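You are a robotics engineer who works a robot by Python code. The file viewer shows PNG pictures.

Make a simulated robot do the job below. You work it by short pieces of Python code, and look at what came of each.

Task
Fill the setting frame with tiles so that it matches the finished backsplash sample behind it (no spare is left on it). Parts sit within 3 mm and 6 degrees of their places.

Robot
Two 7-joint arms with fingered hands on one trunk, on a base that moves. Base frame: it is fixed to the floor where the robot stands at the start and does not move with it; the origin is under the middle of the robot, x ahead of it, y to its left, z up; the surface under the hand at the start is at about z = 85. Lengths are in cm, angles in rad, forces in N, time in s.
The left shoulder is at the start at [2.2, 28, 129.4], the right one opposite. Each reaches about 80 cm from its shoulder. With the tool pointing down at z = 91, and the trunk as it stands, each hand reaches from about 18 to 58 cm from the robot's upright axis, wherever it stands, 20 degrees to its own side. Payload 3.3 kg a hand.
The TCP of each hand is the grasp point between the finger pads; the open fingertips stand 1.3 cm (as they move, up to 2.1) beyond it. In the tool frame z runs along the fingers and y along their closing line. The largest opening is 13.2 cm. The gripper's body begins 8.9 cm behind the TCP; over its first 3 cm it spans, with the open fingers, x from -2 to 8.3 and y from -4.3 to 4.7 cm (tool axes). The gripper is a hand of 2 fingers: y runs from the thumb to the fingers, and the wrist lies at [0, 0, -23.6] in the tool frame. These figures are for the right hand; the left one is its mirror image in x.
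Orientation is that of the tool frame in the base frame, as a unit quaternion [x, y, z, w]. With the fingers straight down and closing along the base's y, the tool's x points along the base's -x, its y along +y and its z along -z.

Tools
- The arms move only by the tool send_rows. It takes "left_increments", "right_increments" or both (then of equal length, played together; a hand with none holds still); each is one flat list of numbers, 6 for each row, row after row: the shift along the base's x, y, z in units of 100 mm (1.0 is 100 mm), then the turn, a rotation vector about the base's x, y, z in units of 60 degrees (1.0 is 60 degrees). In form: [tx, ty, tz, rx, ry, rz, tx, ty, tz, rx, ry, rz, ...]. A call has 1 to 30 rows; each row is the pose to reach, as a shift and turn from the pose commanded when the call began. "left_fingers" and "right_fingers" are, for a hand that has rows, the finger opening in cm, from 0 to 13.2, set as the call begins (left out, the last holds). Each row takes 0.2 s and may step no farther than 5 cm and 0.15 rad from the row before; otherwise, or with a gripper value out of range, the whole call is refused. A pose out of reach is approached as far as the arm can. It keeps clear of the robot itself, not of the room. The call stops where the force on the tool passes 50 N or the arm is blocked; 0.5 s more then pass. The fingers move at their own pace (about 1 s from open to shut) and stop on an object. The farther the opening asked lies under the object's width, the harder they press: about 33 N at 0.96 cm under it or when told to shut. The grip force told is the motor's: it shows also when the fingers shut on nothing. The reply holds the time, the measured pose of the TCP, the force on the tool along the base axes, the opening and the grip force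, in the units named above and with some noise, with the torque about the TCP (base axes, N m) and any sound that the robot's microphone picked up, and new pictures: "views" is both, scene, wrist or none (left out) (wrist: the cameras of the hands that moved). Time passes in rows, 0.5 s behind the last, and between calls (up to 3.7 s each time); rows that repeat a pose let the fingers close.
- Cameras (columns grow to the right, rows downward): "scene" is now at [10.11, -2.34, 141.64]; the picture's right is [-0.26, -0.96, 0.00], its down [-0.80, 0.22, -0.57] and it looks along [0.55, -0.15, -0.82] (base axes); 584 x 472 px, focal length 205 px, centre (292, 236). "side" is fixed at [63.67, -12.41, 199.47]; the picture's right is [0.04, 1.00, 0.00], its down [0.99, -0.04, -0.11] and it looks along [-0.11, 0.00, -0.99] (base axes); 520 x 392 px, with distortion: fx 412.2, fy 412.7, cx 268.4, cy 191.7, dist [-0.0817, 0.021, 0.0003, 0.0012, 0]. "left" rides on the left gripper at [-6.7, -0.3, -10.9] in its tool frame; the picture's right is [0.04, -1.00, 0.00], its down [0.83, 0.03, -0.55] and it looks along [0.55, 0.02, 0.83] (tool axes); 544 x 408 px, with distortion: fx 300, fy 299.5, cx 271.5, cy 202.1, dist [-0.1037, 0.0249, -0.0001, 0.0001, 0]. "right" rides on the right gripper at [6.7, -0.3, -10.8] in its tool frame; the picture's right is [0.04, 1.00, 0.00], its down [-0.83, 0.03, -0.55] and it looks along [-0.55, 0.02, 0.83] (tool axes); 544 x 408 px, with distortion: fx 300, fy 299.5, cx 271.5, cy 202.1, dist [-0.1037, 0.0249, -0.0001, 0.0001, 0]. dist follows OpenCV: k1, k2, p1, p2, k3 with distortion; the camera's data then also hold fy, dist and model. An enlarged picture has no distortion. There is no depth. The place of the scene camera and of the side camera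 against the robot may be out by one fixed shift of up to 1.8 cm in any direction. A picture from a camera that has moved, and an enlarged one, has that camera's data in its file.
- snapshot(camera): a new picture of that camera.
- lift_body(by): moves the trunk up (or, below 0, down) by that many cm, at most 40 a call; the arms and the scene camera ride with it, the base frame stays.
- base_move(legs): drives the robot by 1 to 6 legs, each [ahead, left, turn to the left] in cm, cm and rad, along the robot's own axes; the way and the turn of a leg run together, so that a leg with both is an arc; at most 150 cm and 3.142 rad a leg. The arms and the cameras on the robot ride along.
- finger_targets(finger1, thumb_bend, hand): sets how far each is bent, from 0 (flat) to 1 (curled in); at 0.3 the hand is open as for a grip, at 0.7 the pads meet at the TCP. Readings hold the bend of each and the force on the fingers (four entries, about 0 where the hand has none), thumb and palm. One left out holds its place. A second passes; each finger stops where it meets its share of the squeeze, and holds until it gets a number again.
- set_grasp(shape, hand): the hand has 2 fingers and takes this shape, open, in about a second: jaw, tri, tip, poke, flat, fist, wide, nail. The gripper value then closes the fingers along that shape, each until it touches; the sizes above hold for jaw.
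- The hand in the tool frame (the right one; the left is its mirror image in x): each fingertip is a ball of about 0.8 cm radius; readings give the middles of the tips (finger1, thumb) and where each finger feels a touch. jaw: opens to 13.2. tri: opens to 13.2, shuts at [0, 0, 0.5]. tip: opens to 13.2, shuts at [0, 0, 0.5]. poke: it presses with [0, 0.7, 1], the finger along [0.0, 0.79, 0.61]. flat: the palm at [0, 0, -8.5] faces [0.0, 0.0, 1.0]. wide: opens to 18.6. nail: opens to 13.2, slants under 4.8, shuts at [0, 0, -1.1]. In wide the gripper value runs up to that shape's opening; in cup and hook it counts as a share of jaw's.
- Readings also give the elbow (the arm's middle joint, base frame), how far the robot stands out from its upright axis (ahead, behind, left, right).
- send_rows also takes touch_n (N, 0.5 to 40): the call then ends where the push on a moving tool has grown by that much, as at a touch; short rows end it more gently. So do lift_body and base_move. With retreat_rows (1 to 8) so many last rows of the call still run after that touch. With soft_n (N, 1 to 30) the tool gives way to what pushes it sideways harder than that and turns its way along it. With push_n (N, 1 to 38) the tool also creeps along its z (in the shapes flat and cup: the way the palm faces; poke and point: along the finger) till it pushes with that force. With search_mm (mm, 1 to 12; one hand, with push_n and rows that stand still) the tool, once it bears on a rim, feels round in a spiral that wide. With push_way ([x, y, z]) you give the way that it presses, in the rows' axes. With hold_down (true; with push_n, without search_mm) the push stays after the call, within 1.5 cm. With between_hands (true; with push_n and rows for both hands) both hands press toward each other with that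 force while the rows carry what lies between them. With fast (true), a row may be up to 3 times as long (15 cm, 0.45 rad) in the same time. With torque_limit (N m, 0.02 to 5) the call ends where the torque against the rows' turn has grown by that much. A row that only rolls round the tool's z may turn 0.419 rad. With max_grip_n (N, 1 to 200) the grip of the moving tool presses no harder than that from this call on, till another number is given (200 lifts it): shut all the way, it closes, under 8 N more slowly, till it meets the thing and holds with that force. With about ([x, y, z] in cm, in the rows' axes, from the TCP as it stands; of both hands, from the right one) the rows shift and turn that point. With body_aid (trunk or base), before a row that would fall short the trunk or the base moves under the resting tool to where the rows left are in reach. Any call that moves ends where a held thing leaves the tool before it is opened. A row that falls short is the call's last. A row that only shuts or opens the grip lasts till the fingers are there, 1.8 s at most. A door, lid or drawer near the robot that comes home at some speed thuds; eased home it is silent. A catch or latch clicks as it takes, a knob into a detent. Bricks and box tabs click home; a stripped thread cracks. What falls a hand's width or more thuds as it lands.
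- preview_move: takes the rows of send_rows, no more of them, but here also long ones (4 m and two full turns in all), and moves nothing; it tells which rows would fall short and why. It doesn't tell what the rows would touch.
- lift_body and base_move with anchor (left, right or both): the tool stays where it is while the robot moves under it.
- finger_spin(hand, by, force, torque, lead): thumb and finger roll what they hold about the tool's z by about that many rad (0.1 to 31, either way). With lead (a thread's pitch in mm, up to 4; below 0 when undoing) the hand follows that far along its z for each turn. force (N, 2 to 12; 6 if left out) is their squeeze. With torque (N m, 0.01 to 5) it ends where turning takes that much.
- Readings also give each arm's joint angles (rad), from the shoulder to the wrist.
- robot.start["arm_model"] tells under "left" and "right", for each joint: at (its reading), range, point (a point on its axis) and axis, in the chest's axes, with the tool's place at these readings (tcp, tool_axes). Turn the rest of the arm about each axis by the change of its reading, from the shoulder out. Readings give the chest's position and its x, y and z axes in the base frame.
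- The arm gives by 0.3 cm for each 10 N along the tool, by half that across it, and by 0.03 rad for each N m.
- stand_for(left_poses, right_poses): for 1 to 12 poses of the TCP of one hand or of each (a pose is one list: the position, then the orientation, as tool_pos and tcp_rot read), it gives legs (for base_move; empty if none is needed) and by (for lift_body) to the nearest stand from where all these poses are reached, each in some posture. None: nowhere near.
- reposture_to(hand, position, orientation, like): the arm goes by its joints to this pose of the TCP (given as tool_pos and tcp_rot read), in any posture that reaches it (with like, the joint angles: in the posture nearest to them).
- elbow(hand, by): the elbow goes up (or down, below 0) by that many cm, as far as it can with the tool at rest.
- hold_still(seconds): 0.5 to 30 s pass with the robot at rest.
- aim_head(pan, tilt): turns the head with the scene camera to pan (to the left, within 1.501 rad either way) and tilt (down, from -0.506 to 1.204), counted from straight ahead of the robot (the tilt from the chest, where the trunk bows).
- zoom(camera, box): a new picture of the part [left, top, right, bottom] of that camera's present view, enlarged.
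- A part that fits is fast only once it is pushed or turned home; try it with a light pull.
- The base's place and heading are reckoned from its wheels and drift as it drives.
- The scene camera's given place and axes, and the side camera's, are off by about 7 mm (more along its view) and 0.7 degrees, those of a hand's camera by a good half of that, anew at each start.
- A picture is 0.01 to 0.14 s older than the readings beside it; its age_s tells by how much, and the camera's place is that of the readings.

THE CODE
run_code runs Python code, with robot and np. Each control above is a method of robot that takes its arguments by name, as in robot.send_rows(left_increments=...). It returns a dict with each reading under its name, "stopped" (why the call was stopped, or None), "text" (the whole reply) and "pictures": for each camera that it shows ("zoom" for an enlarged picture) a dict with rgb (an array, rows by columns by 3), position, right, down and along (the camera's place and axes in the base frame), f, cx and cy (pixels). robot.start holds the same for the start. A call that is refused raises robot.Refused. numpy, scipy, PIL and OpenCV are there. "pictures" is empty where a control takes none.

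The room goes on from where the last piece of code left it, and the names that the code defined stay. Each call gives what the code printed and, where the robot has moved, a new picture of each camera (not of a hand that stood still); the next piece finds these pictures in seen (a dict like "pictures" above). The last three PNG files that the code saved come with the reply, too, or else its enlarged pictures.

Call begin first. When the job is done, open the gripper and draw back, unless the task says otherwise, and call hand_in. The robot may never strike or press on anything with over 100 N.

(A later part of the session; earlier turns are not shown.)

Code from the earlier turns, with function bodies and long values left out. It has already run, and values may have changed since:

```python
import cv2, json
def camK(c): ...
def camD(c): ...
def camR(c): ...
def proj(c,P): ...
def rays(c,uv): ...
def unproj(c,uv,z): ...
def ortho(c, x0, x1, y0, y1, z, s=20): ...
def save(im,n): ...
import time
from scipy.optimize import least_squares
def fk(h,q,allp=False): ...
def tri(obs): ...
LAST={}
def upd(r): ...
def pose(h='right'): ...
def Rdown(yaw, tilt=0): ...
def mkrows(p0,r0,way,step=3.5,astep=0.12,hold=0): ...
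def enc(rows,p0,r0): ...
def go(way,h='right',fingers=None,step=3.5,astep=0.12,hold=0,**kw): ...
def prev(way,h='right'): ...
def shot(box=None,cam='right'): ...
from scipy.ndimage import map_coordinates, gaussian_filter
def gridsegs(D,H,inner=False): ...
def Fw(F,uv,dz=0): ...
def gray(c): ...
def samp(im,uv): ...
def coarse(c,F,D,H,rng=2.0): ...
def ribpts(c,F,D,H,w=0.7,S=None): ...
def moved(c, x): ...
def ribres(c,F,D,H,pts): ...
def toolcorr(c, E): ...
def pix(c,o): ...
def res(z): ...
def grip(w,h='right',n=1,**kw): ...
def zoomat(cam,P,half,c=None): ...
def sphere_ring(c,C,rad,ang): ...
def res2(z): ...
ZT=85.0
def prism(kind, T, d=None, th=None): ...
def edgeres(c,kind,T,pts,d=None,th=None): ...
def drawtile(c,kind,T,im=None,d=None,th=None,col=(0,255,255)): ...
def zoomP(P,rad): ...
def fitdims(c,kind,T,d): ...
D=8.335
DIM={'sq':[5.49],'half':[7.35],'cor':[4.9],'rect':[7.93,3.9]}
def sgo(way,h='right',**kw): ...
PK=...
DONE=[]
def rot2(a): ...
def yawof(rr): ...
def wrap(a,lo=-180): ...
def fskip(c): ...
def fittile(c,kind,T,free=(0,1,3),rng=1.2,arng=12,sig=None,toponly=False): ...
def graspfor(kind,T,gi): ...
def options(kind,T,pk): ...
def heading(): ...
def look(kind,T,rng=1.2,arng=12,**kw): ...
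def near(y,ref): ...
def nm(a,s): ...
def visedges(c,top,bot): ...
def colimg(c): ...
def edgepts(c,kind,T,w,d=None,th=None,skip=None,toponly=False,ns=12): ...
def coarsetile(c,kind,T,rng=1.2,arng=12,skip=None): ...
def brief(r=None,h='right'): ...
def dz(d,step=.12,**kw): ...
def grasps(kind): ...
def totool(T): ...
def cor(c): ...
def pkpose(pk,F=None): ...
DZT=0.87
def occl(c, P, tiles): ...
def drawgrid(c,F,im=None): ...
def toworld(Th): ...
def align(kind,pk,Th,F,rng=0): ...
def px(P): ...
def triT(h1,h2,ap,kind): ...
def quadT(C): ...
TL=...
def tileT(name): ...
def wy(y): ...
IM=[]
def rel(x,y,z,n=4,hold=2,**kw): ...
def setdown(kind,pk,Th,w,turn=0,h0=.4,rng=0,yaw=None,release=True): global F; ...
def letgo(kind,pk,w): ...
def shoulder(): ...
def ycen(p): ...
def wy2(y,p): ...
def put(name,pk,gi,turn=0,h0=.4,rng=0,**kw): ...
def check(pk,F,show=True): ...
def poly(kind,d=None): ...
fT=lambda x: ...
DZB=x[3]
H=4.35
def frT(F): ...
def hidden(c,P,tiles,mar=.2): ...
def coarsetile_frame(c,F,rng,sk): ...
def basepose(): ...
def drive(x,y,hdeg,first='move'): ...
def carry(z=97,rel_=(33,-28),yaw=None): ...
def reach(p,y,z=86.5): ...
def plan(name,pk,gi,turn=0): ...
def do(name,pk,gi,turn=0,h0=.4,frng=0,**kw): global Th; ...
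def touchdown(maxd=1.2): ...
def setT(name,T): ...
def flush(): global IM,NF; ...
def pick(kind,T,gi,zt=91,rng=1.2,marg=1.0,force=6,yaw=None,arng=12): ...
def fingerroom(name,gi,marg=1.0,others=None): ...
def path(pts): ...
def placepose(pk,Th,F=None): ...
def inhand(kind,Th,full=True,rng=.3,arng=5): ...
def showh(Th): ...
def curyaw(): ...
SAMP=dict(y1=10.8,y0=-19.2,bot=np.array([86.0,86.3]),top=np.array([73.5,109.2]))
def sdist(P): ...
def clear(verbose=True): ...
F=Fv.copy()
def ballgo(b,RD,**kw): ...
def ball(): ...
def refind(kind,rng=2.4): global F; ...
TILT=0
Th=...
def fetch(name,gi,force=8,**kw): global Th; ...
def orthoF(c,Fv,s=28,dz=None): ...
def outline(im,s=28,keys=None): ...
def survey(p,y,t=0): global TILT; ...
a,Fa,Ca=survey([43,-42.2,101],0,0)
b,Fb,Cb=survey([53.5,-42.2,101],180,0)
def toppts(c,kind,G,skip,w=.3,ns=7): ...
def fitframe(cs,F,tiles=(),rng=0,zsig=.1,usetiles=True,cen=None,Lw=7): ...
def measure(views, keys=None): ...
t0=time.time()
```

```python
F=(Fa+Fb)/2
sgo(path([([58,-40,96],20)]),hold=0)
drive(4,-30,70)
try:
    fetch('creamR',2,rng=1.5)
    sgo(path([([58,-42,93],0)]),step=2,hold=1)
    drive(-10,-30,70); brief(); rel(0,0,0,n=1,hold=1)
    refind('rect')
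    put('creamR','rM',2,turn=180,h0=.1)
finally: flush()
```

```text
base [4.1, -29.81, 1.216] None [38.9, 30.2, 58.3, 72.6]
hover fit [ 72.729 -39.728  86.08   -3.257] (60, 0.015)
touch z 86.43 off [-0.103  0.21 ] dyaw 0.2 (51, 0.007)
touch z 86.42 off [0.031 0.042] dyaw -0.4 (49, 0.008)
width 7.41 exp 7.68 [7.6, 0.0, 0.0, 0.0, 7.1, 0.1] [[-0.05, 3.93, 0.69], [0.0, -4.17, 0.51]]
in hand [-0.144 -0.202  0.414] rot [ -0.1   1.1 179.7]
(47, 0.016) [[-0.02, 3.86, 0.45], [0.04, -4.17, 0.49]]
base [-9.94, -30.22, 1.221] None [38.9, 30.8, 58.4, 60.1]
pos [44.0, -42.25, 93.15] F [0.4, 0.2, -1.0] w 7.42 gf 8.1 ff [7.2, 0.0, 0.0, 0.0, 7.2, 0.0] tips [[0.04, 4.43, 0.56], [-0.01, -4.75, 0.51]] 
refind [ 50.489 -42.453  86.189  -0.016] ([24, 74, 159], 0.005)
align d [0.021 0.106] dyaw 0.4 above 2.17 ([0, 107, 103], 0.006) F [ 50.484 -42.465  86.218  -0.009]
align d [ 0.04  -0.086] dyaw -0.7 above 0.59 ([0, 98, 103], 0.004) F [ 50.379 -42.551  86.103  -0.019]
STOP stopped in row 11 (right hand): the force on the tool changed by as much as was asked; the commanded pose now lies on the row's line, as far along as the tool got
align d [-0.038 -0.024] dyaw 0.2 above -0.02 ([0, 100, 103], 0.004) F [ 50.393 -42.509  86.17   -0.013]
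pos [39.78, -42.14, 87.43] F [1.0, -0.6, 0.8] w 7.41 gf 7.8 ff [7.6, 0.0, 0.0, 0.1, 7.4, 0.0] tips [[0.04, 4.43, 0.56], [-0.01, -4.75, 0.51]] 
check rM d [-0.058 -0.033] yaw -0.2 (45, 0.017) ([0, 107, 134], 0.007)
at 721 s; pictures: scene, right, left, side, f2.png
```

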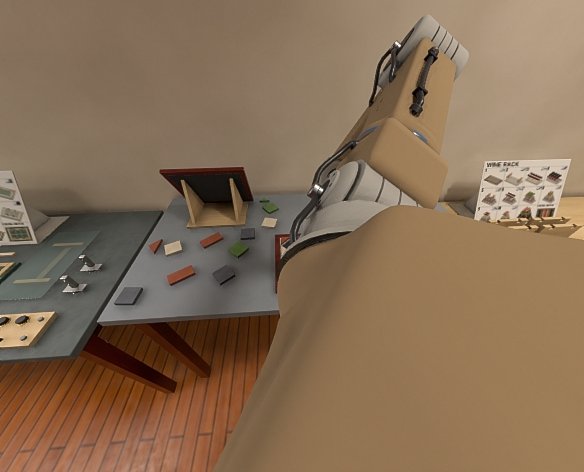

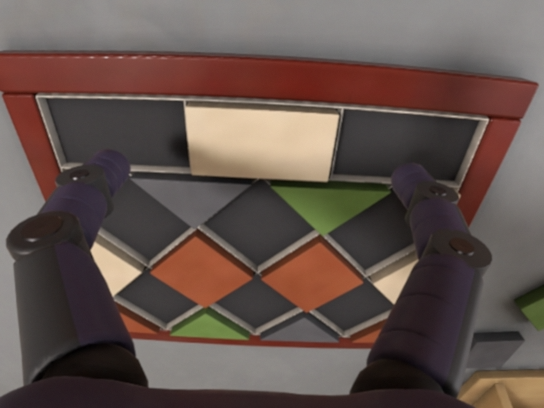

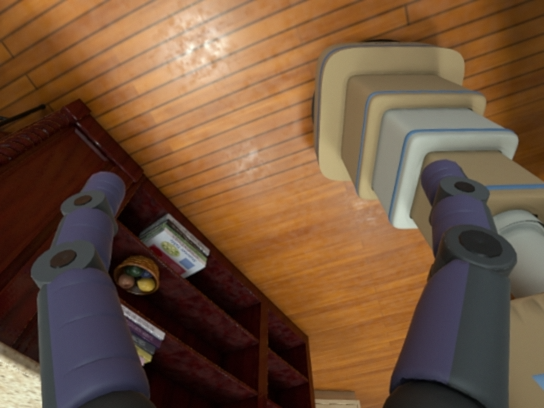

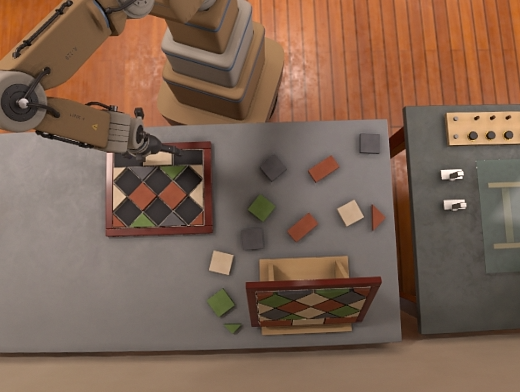

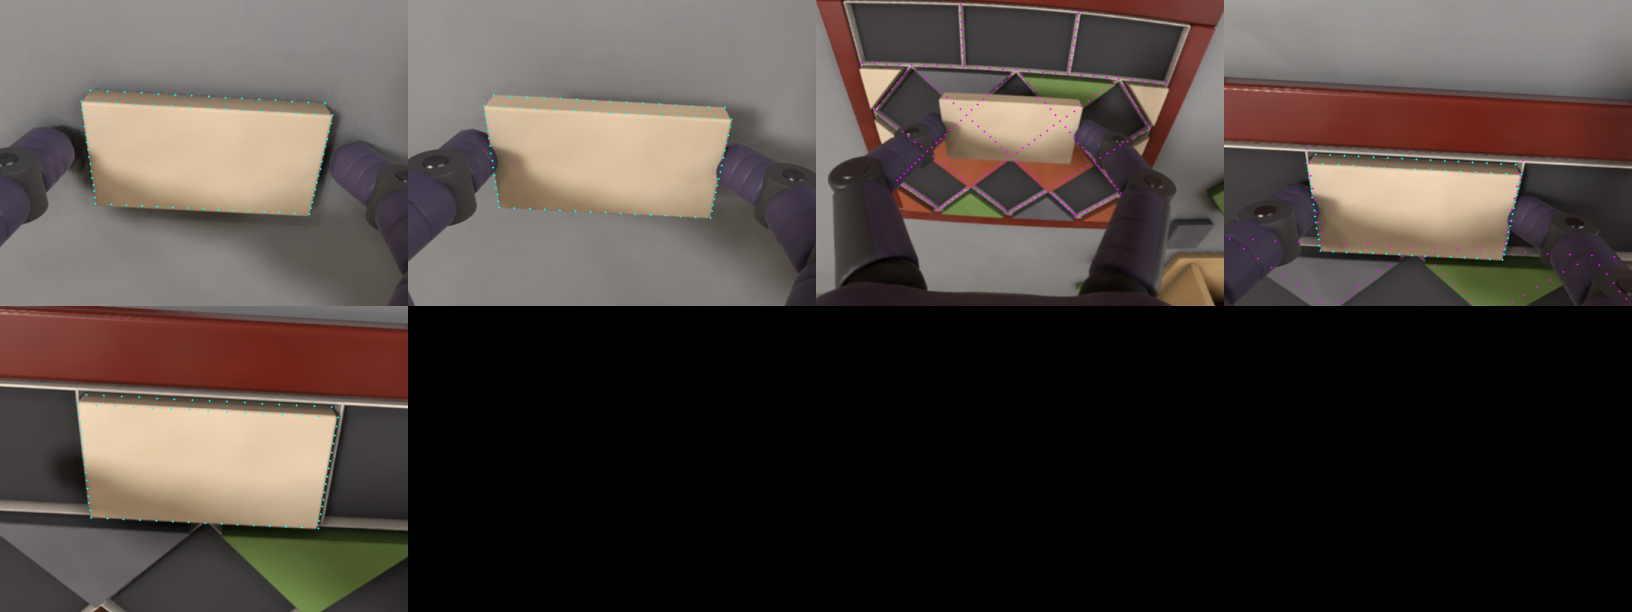

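```python
sgo(path([([48,-42,96],34)]),hold=0)
drive(12,-30,70)
sgo(path([([77,-34,93],34)]),hold=2,fingers=9)
T,q,c=look('sq',tileT('greenS_B'),rng=1.5); print(T,q); setT('greenS_B',T); SAMP['y0']=T[1]+8.3; clear()
sgo(path([([T[0],T[1]-3,91],34)]),hold=1,step=2); clear()
sgo(path([([T[0],T[1],91],34)]),hold=1,step=1,touch_n=5)
if clear()<1.5: raise RuntimeError('tight')
try:
    fetch('greenS_B',3)
    sgo(path([([78,-33,92],34),([68,-36,93],45)]),step=2,hold=1)
    drive(-3,-30,70); brief(); rel(0,0,0,n=1,hold=1)
    refind('sq')
    kind='sq'; setdown('sq','fL',Th,5.49,turn=270,h0=1.05,yaw=45,release=False)
finally: flush()
```

```text
base [12.21, -30.38, 1.219] None [39.0, 30.6, 58.1, 65.6]
[ 79.897 -26.358  86.08   -4.124] (55, 0.005)
clear {'upper': np.float64(32.5), 'fore': np.float64(11.8), 'wrist': np.float64(10.7), 'hand': np.float64(11.1), 'cam': np.float64(15.2), 'fing': np.float64(10.5)} J [0.328, 1.833, -0.927, 1.724, -0.949, 0.155, 0.67]
clear {'upper': np.float64(25.5), 'fore': np.float64(7.6), 'wrist': np.float64(6.4), 'hand': np.float64(6.2), 'cam': np.float64(10.3), 'fing': np.float64(5.3)} J [0.379, 1.497, -0.592, 1.34, -1.34, -0.016, 0.428]
clear {'upper': np.float64(22.3), 'fore': np.float64(5.1), 'wrist': np.float64(3.8), 'hand': np.float64(3.4), 'cam': np.float64(7.5), 'fing': np.float64(2.9)} J [0.536, 1.37, -0.576, 1.234, -1.477, -0.15, 0.387]
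hover fit [ 79.811 -26.228  86.08   -4.124] (60, 0.015)
touch z 86.51 off [ 0.066 -0.014] dyaw 0.3 (60, 0.008)
width 5.04 exp 5.24 [7.3, 0.0, 0.1, 0.0, 7.1, 0.0] [[-0.01, 2.86, 0.47], [-0.03, -2.64, 0.44]]
in hand [-0.01  -0.029  0.453] rot [ 0.1  0.1 90.3]
(51, 0.004) [[0.02, 2.77, 0.44], [0.05, -2.7, 0.37]]
base [-2.68, -29.83, 1.213] None [38.9, 28.8, 58.3, 61.7]
pos [52.86, -35.6, 93.05] F [0.5, -0.1, -1.3] w 5.05 gf 8.6 ff [7.3, 0.0, 0.0, 0.1, 7.3, 0.0] tips [[0.0, 3.26, 0.42], [0.08, -3.32, 0.42]] 
refind [ 50.323 -42.328  86.2    -0.024] ([0, 63, 97], 0.008)
align d [-0.027 -0.042] dyaw -0.2 above 2.99 ([0, 55, 73], 0.006) F [ 50.341 -42.402  86.265  -0.023]
align d [0.025 0.053] dyaw 0.3 above 1.52 ([0, 62, 79], 0.007) F [ 50.33  -42.435  86.306  -0.024]
STOP stopped in row 10 (right hand): the force on the tool changed by as much as was asked; the commanded pose now lies on the row's line, as far along as the tool got
align d [-0.025  0.013] dyaw -0.2 above 1.08 ([0, 59, 79], 0.007) F [ 50.306 -42.344  86.289  -0.024]
pos [54.67, -34.11, 88.69] F [-0.6, -0.1, -0.8] w 5.05 gf 7.8 ff [7.4, 0.0, 0.0, 0.0, 7.5, 0.1] tips [[0.0, 3.26, 0.42], [0.08, -3.32, 0.42]]
at 749 s; pictures: scene, right, left, side, f0.png
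```

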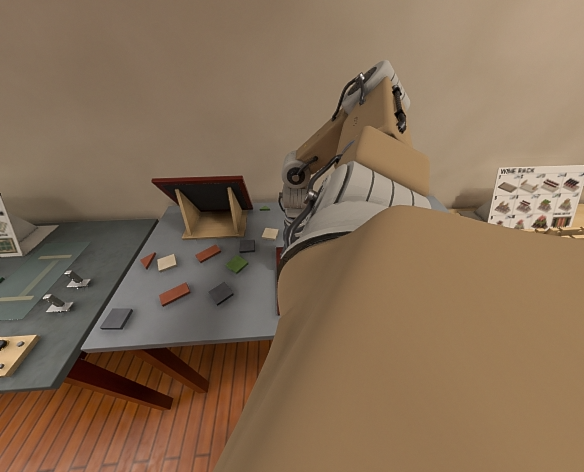

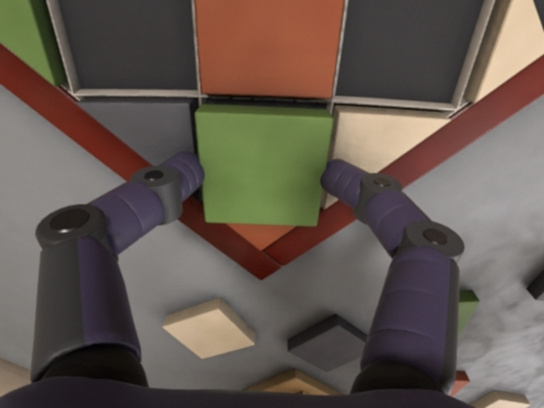

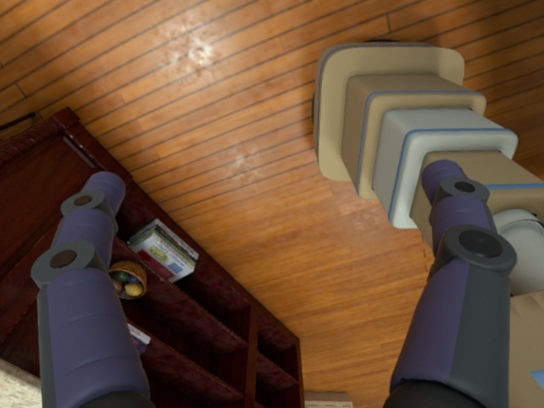

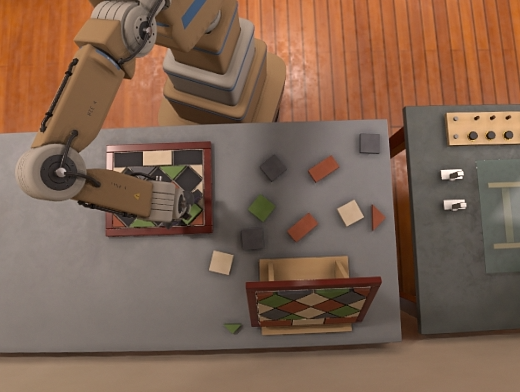

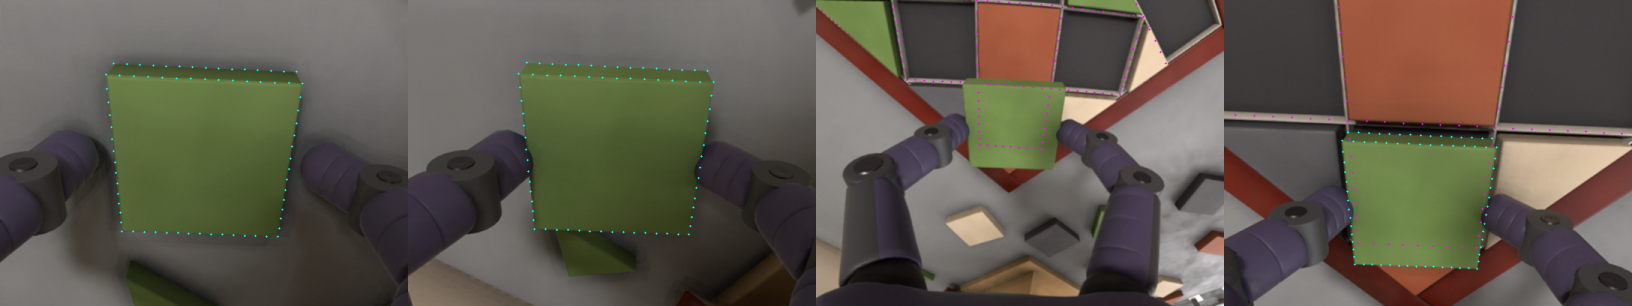

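```python
def check(pk,F,show=True):
    kind=PK[pk][0]; c2=cor(shot([100,0,444,258])); c3=cor(shot())
    F,q2=fitframe([c3,c2],F,[(kind,pkpose(pk,F))]); G=pkpose(pk,F); c=zoomP(G[:3]-[0,0,.3],5.5); x=np.zeros(3)
    Tof=lambda x:G+[x[0],x[1],0,x[2]]
    for w in(.36,.2):
        pts=toppts(c,kind,Tof(x),fskip(c),w=w); s=least_squares(lambda x:edgeres(c,kind,Tof(x),pts),x,loss='soft_l1',f_scale=.02); x=s.x
    print('check',pk,'d mm',(x[:2]*10).round(1),'yaw',np.degrees(x[2]).round(1),len(pts),round(float(np.median(abs(s.fun))),3),q2)
    return F,np.hstack([c['rgb'][:408],drawtile(c,kind,G)[:408]])
letgo('sq','fL',5.49); TL.pop('greenS_B'); save(IM[-1],'a.png'); IM=[]
```

```text
check fL d mm [-0.4  0.5] yaw -0.2 28 0.023 ([0, 87, 112], 0.009)
at 753 s; pictures: scene, right, side, a.png
```

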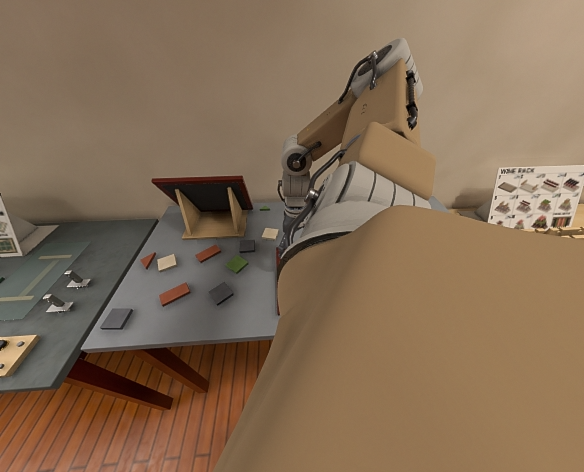

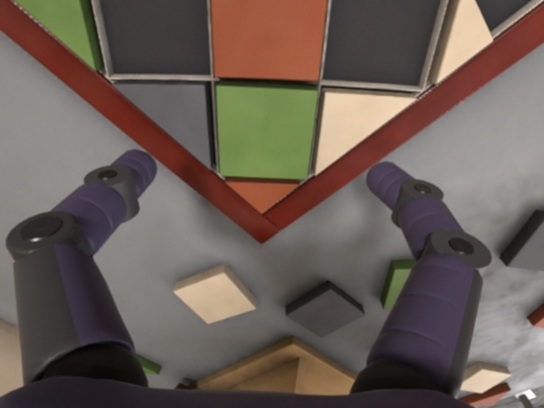

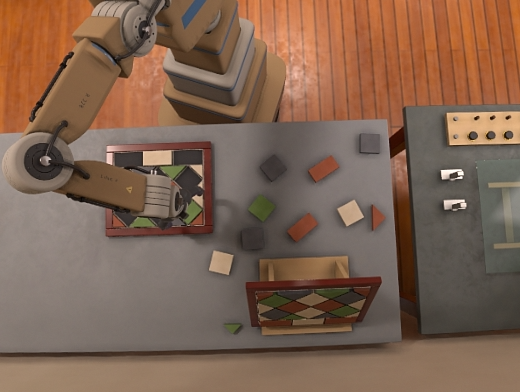

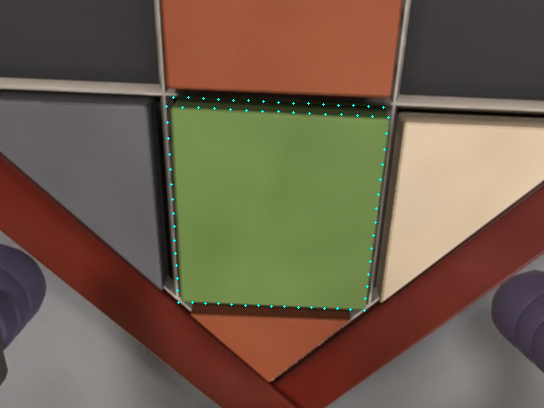

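```python
drive(2,-30,70); rel(0,0,0,n=1,hold=1); refind(None,rng=1.2)
try:
    fetch('creamS_B',2)
    put('creamS_B','fM',2,turn=180,h0=1.05)
finally: flush()
c=shot([225,115,395,260],'side'); save(c['rgb'],'a.png')
for n,P in dict(A=[44.3,-10.3],B=[38.2,17.2],C=[63.8,-16.9]).items():
    u=proj(c,[*P,86.1]).astype(int); t=proj(c,[P[0]-4.2,P[1]-1,85]).astype(int); print(n,c['rgb'][u[1]-8:u[1]+8,u[0]-8:u[0]+8].mean((0,1)).round(),c['rgb'][t[1]-3:t[1]+3,t[0]-3:t[0]+3].mean((0,1)).round())
```

```text
base [1.77, -29.95, 1.219] None [38.9, 29.4, 58.2, 62.8]
refind [ 50.22  -42.36   86.278  -0.019] ([0, 75, 136], 0.008)
hover fit [ 69.051 -25.853  86.08   -3.422] (60, 0.008)
touch z 86.47 off [-0.112 -0.083] dyaw -0.1 (60, 0.008)
touch z 86.41 off [0.059 0.024] dyaw 0.4 (60, 0.01)
width 5.14 exp 5.24 [8.1, 0.0, 0.0, 0.0, 7.0, 0.0] [[0.0, 3.09, 0.67], [-0.03, -2.62, 0.39]]
in hand [-0.012  0.062  0.408] rot [   0.4    0.6 -179.7]
(50, 0.004) [[0.06, 2.9, 0.42], [0.01, -2.59, 0.41]]
align d [0.165 0.057] dyaw -0.3 above 3.23 ([0, 50, 135], 0.009) F [ 50.234 -42.281  86.272  -0.019]
align d [-0.012 -0.121] dyaw 0.3 above 1.52 ([0, 49, 117], 0.01) F [ 50.337 -42.388  86.142  -0.019]
STOP stopped in row 10 (right hand): the force on the tool changed by as much as was asked; the commanded pose now lies on the row's line, as far along as the tool got
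align d [0.059 0.01 ] dyaw -0.2 above 1.08 ([0, 44, 113], 0.009) F [ 50.358 -42.487  86.369  -0.017]
pos [54.5, -42.62, 88.73] F [-0.4, 0.3, 0.9] w 5.09 gf 8.0 ff [8.5, 0.0, 0.1, 0.1, 7.4, 0.0] tips [[0.02, 3.39, 0.5], [0.02, -3.24, 0.37]] 
check fM d mm [-0.4  0.3] yaw 0.2 28 0.006 ([0, 79, 184], 0.007)
A [65. 57. 55.] [93. 85. 81.]
B [105.  96.  96.] [139. 129. 128.]
C [65. 56. 54.] [98. 91. 87.]
at 781 s; pictures: scene, right, left, side, f1.png, a.png
```

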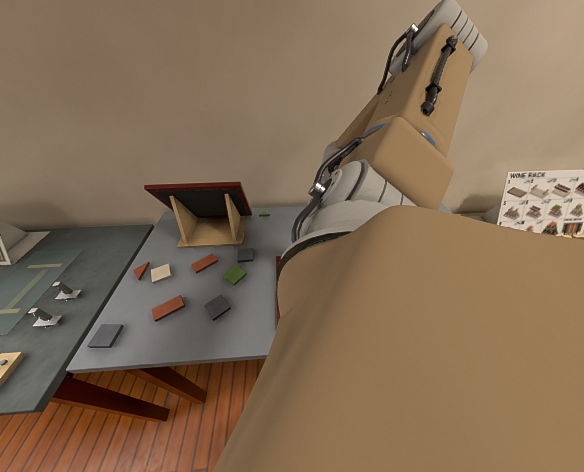

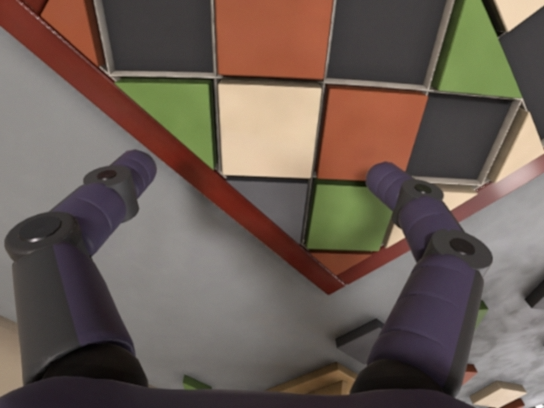

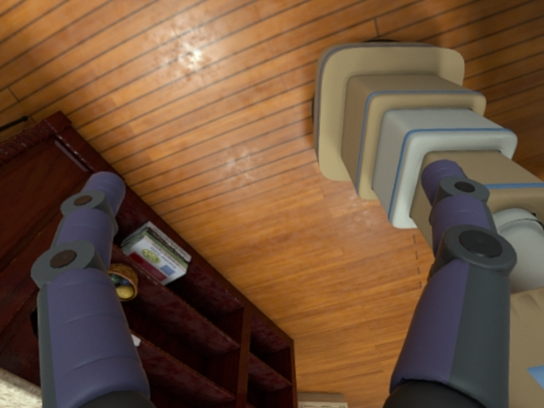

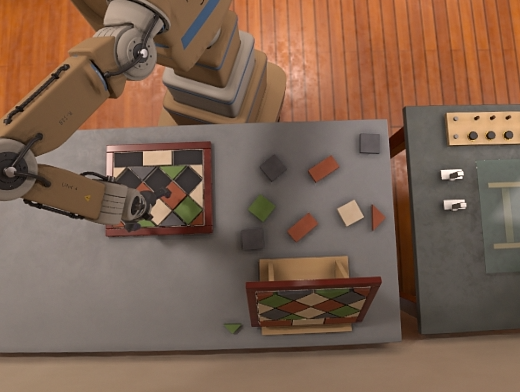

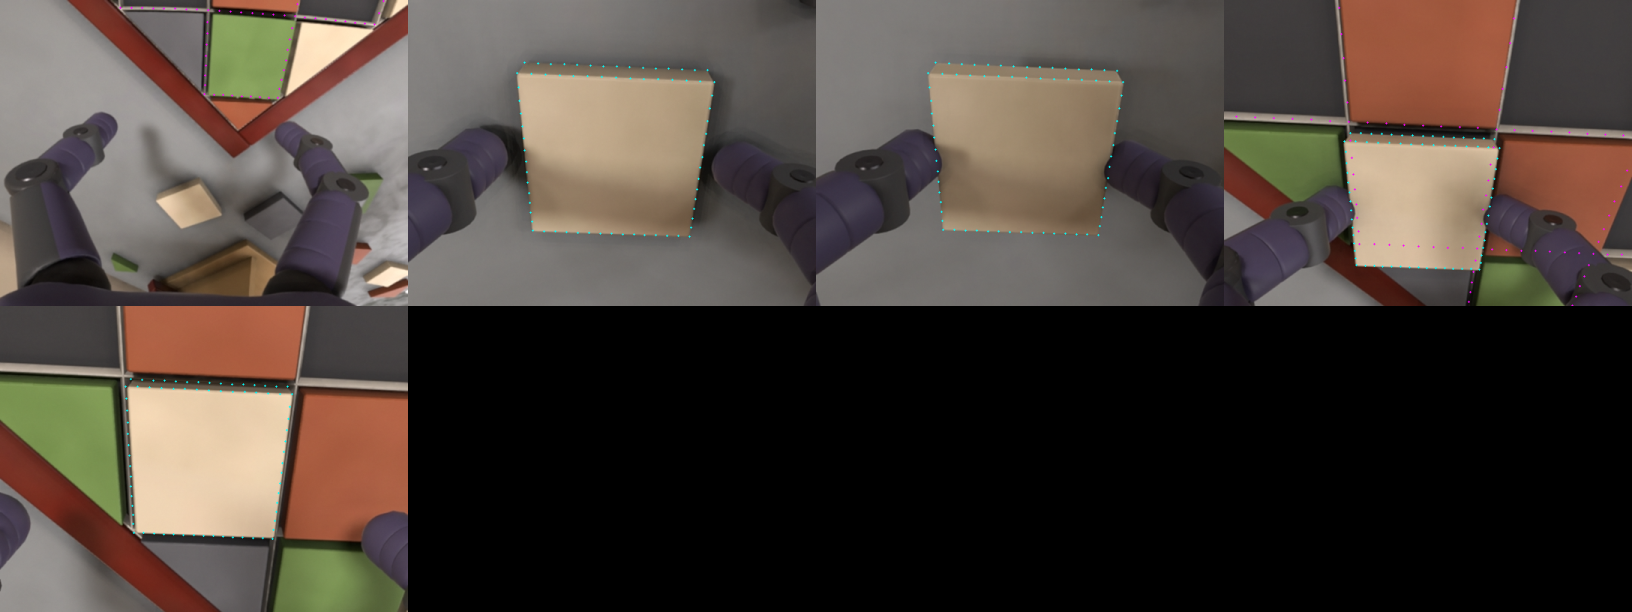

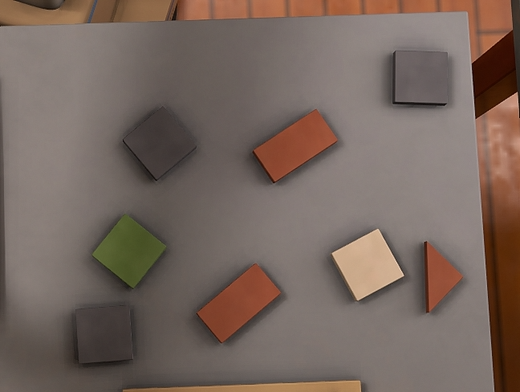

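```python
print(fingerroom('grayS_C',2))
T=tileT('grayS_C'); sgo(path([([56,-25,93],0),([T[0]-3,T[1],92],0)]),hold=1,fingers=9); clear()
sgo(path([([T[0],T[1],91],0)]),hold=1,step=1,touch_n=5)
if clear()<1.5: raise RuntimeError('tight')
try:
    fetch('grayS_C',2)
    sgo(path([([57,-24,92],curyaw())]),step=2,hold=0)
    put('grayS_C','fR',2,turn=180,h0=1.05)
finally: flush()
```

```text
[(3.89, 'greenS_A'), (5.95, 'frame')]
clear {'upper': np.float64(22.4), 'fore': np.float64(7.9), 'wrist': np.float64(6.3), 'hand': np.float64(6.7), 'cam': np.float64(12.5), 'fing': np.float64(12.7)} J [1.18, 1.271, -1.283, 1.613, -1.478, -0.115, 1.539]
clear {'upper': np.float64(22.1), 'fore': np.float64(4.7), 'wrist': np.float64(3.2), 'hand': np.float64(3.7), 'cam': np.float64(9.9), 'fing': np.float64(10.7)} J [1.365, 1.26, -1.545, 1.466, -1.386, -0.051, 1.419]
hover fit [ 63.163 -17.048  86.08   -3.118] (60, 0.007)
touch z 86.4 off [-0.08  -0.048] dyaw -0.5 (60, 0.006)
width 5.09 exp 5.24 [8.0, 0.0, 0.1, 0.0, 6.6, 0.1] [[0.04, 2.97, 0.65], [0.01, -2.57, 0.38]]
in hand [-0.104  0.066  0.46 ] rot [ -0.1   0.6 179.8]
(50, 0.003) [[0.04, 2.97, 0.56], [0.03, -2.57, 0.42]]
align d [ 0.212 -0.115] dyaw 0.3 above 3.18 ([0, 68, 126], 0.005) F [ 50.413 -42.492  86.29   -0.017]
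align d [-0.025  0.037] dyaw -0.3 above 1.46 ([0, 70, 115], 0.005) F [ 50.392 -42.477  86.274  -0.02 ]
STOP stopped in row 10 (right hand): the force on the tool changed by as much as was asked; the commanded pose now lies on the row's line, as far along as the tool got
align d [-0.067  0.012] dyaw -0.2 above 1.06 ([0, 69, 110], 0.006) F [ 50.302 -42.501  86.202  -0.018]
pos [54.36, -51.04, 88.59] F [-0.2, -0.3, -0.5] w 5.05 gf 8.1 ff [7.3, 0.0, 0.0, 0.0, 7.5, 0.0] tips [[0.03, 3.4, 0.49], [-0.03, -3.22, 0.41]] 
check fR d mm [-0.4  0.7] yaw -0.3 28 0.014 ([0, 85, 200], 0.006)
at 808 s; pictures: scene, right, side, f2.png
```

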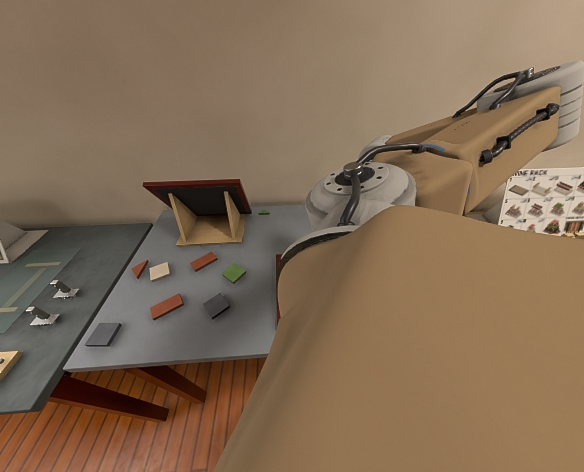

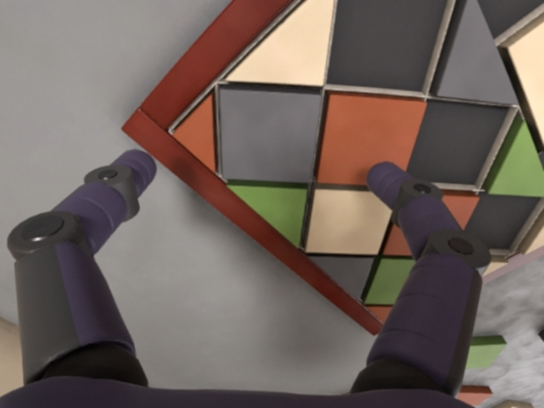

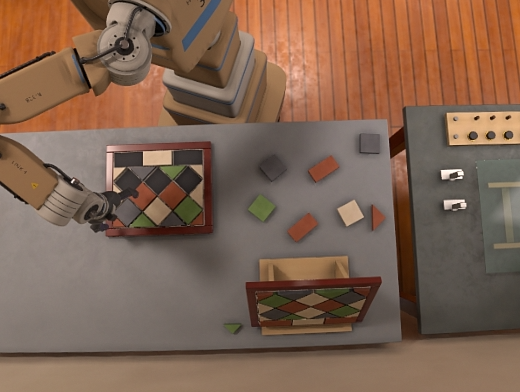

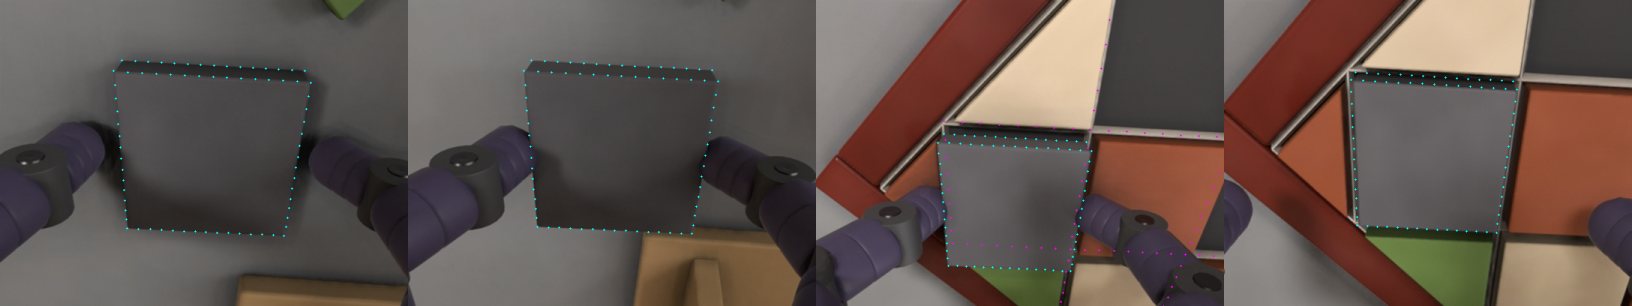

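```python
rel(0,0,3)
drive(-1,-7,45)
sgo(path([([48,-42,95],45)]),hold=2); refind(None,rng=1.5); IM=[]
print(LAST['right_joint angles'],LAST['right_elbow'])
for n,pk,gis,turns in(('redR_A','rR',(1,3),(0,180)),('redR_B','rL',(1,3),(0,180))):
    for gi in gis: plan(n,pk,gi,0 if gi==1 else 180); print(fingerroom(n,gi))
for n,pk in(('greenS_A','nR'),('grayS_A','nL'),('creamS_A','nM')):
    for gi in range(4):
        p,y,w=graspfor('sq',tileT(n),gi)
        if -20<wy2(y,p)<160: plan(n,pk,gi,gi*90); print(fingerroom(n,gi))
```

```text
base [-1.03, -7.11, 0.783] None [38.9, 30.0, 57.6, 63.9]
refind [ 50.595 -42.032  86.119  -0.012] ([0, 97, 368], 0.008)
[1.1, 2.089, -1.477, 2.033, -1.171, 0.061, -0.033] [31.83, -51.69, 132.88]
redR_A 1 pick 299 ow 3, 4 (row 3: joint 1, 2 at its end (1 is at the shoulder); short by 5.3 cm and 1.588 rad; another | rR 89 ok
[(7.32, 'creamS_A'), (8.17, 'grayS_A')]
redR_A 3 pick 119 ow 1, 2 (row 1: joint 1, 2 at its end (1 is at the shoulder); short by 5.5 cm and 0.14 rad; another  | rR 89 ok
[(8.17, 'grayS_A'), (7.32, 'creamS_A')]
redR_B 1 pick -53 ok | rL 89 ok
[(9.34, 'creamS_A'), (5.05, 'greenS_A')]
redR_B 3 pick 127 ok | rL 89 ok
[(5.05, 'greenS_A'), (9.34, 'creamS_A')]
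greenS_A 0 pick 48 ok | nR 44 ok
[(3.13, 'grayS_A'), (9.11, 'redR_B')]
greenS_A 1 pick 138 ok | nR 44 ok
[(6.61, 'grayS_A'), (4.22, 'redR_B')]
grayS_A 0 pick 125 ok | nL 44 ok
[(9.75, 'greenS_A'), (6.02, 'greenS_A')]
grayS_A 3 pick 35 ok | nL 44 ok
[(6.18, 'redR_A'), (3.85, 'greenS_A')]
creamS_A 0 pick 115 ow 2 (row 2: joint 3 at its end (1 is at the shoulder); short by 2.2 cm and 0.0 rad; another posture | nM 44 ok
[(7.33, 'redR_A'), (10.1, 'redR_B')]
creamS_A 3 pick 25 ow 2 (row 2: joint 3 at its end (1 is at the shoulder); short by 2.2 cm and 0.0 rad; another posture | nM 44 ok
[(11.94, 'redR_A'), (4.43, 'redR_B')]
at 814 s; pictures: scene, right, left, side, 1280_zoom.png
```

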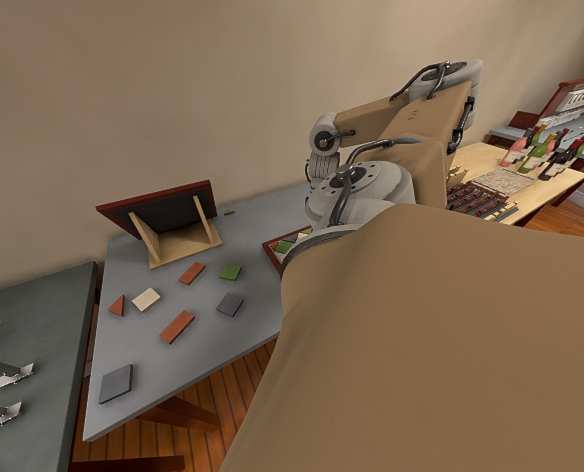

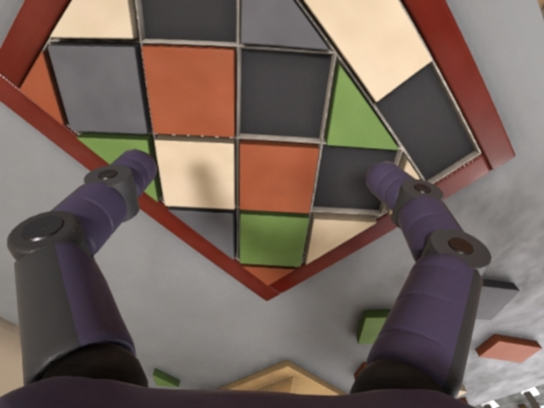

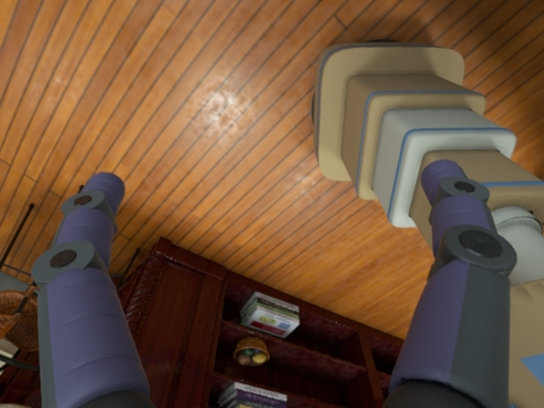

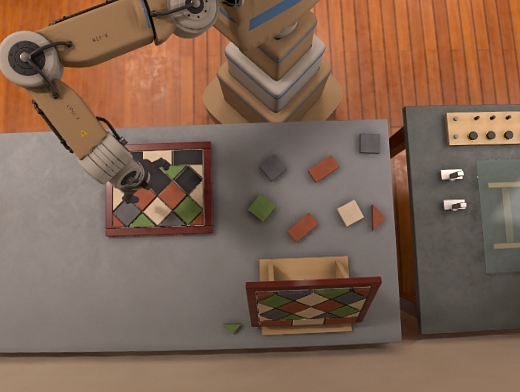

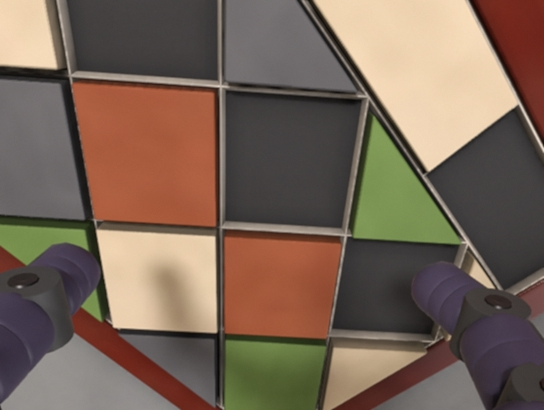

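```python
T=tileT('redR_B'); sgo(path([([54,-12,93],127),([T[0]-2,T[1]-1,92],127)]),hold=1,fingers=7.4); 
if clear()<3: raise RuntimeError('tight')
try:
    fetch('redR_B',3); clear()
    sgo(path([([52,-14,92],110)]),step=2,hold=0)
    put('redR_B','rL',3,turn=180,h0=.6)
finally: flush()
```

```text
clear {'upper': np.float64(23.9), 'fore': np.float64(9.2), 'wrist': np.float64(7.6), 'hand': np.float64(8.1), 'cam': np.float64(8.2), 'fing': np.float64(11.8)} J [1.684, 0.738, -1.998, 1.279, -1.25, 0.173, -0.874]
hover fit [60.845 -2.963 86.08  -2.491] (48, 0.016)
touch z 86.48 off [-0.019  0.075] dyaw -0.3 (58, 0.01)
width 3.77 exp 3.65 [7.2, 0.0, 0.0, 0.1, 6.3, 0.0] [[-0.02, 2.19, 0.59], [-0.05, -1.89, 0.5]]
in hand [-0.092  0.033  0.232] rot [ 2.4  0.5 89.8]
(54, 0.005) [[0.04, 2.15, 0.45], [-0.04, -1.93, 0.35]]
clear {'upper': np.float64(23.0), 'fore': np.float64(6.6), 'wrist': np.float64(5.8), 'hand': np.float64(6.3), 'cam': np.float64(7.6), 'fing': np.float64(11.2)} J [1.616, 0.644, -2.023, 1.065, -1.197, 0.227, -0.979]
align d [-0.144 -0.02 ] dyaw 0.4 above 2.74 ([0, 41, 76], 0.008) F [ 50.485 -42.103  86.237  -0.011]
align d [0.053 0.009] dyaw -0.0 above 0.94 ([0, 58, 72], 0.007) F [ 50.589 -42.04   86.268  -0.007]
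STOP stopped in row 9 (right hand): the force on the tool changed by as much as was asked; the commanded pose now lies on the row's line, as far along as the tool got
align d [-0.037 -0.004] dyaw -0.0 above 0.58 ([0, 52, 67], 0.006) F [ 50.515 -42.018  86.149  -0.008]
pos [40.14, -33.69, 87.83] F [-0.1, -0.3, -0.6] w 3.73 gf 7.8 ff [7.0, 0.0, 0.1, 0.0, 7.7, 0.0] tips [[0.01, 2.62, 0.48], [-0.04, -2.56, 0.48]] 
check rL d mm [ 0.2 -0.2] yaw 0.0 28 0.013 ([0, 77, 108], 0.004)
at 843 s; pictures: scene, right, side, f0.png
```

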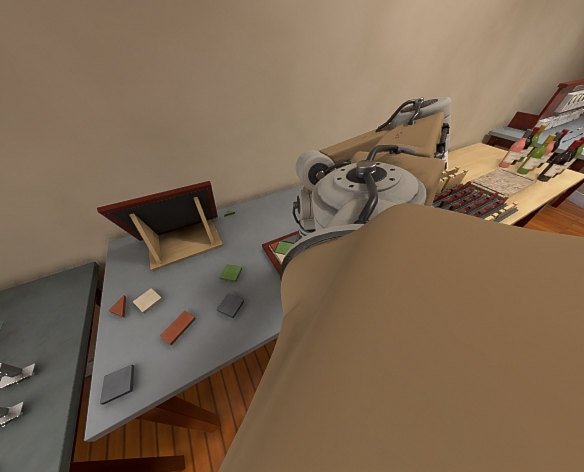

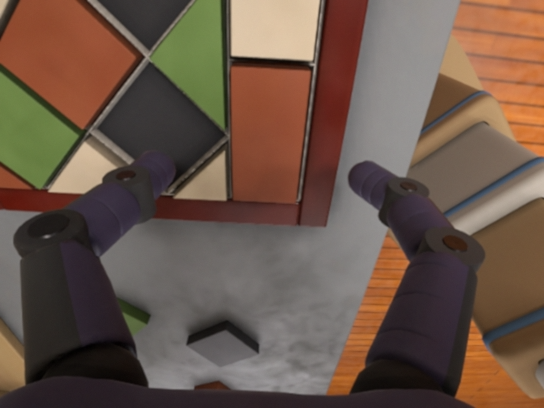

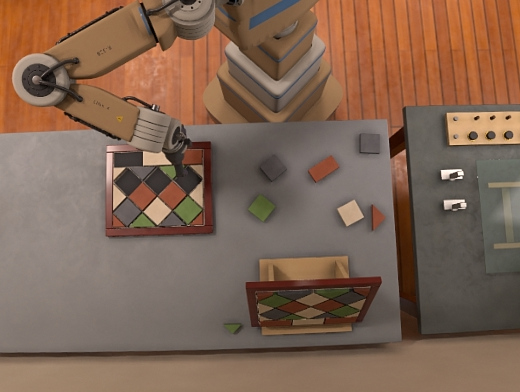

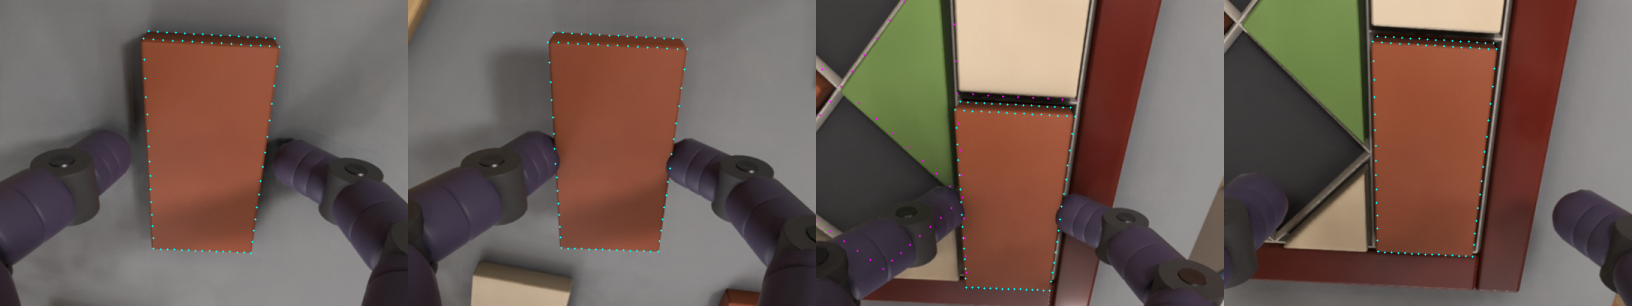

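```python
DIM['rect']=[7.93,3.96]
try:
    fetch('grayS_A',3)
    put('grayS_A','nL',3,turn=270,h0=1.05)
finally: flush()
print(LAST['right_joint angles'],LAST['right_elbow'])
plan('redR_A','rR',3,180); plan('creamS_A','nM',0,0)
```

```text
hover fit [ 44.041 -10.157  86.08   -4.064] (59, 0.011)
touch z 86.43 off [-0.056  0.014] dyaw -0.3 (60, 0.009)
width 5.06 exp 5.24 [7.2, 0.0, 0.0, 0.0, 6.6, 0.0] [[0.11, 2.9, 0.59], [0.01, -2.63, 0.43]]
in hand [-0.155  0.037  0.455] rot [ 0.3 -0.1 89.8]
(50, 0.006) [[0.03, 2.9, 0.51], [0.0, -2.61, 0.43]]
align d [-0.008  0.034] dyaw 0.3 above 3.19 ([0, 53, 155], 0.004) F [ 50.54  -42.172  86.156  -0.011]
align d [-0.033 -0.04 ] dyaw 0.3 above 1.51 ([0, 53, 136], 0.006) F [ 50.549 -42.154  86.185  -0.011]
STOP stopped in row 9 (right hand): the force on the tool changed by as much as was asked; the commanded pose now lies on the row's line, as far along as the tool got
align d [-0.02 -0.  ] dyaw -0.1 above 1.07 ([0, 50, 131], 0.006) F [ 50.538 -42.041  86.329  -0.01 ]
pos [46.39, -33.8, 88.72] F [-0.3, 0.1, 0.5] w 5.04 gf 8.2 ff [8.1, 0.0, 0.0, 0.0, 7.2, 0.0] tips [[0.03, 3.4, 0.5], [0.02, -3.32, 0.35]] 
check nL d mm [ 0.3 -0.1] yaw -0.1 28 0.014 ([0, 82, 242], 0.009)
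[1.506, 1.892, -1.82, 2.185, -1.288, -0.169, 0.269] [35.78, -49.99, 128.67]
redR_A 3 pick 119 ok | rR 89 ok
creamS_A 0 pick 115 ow 2 (row 2: joint 3 at its end (1 is at the shoulder); short by 4.1 cm and 0.0 rad; another posture | nM 44 ok
at 865 s; pictures: scene, right, side, f1.png
```

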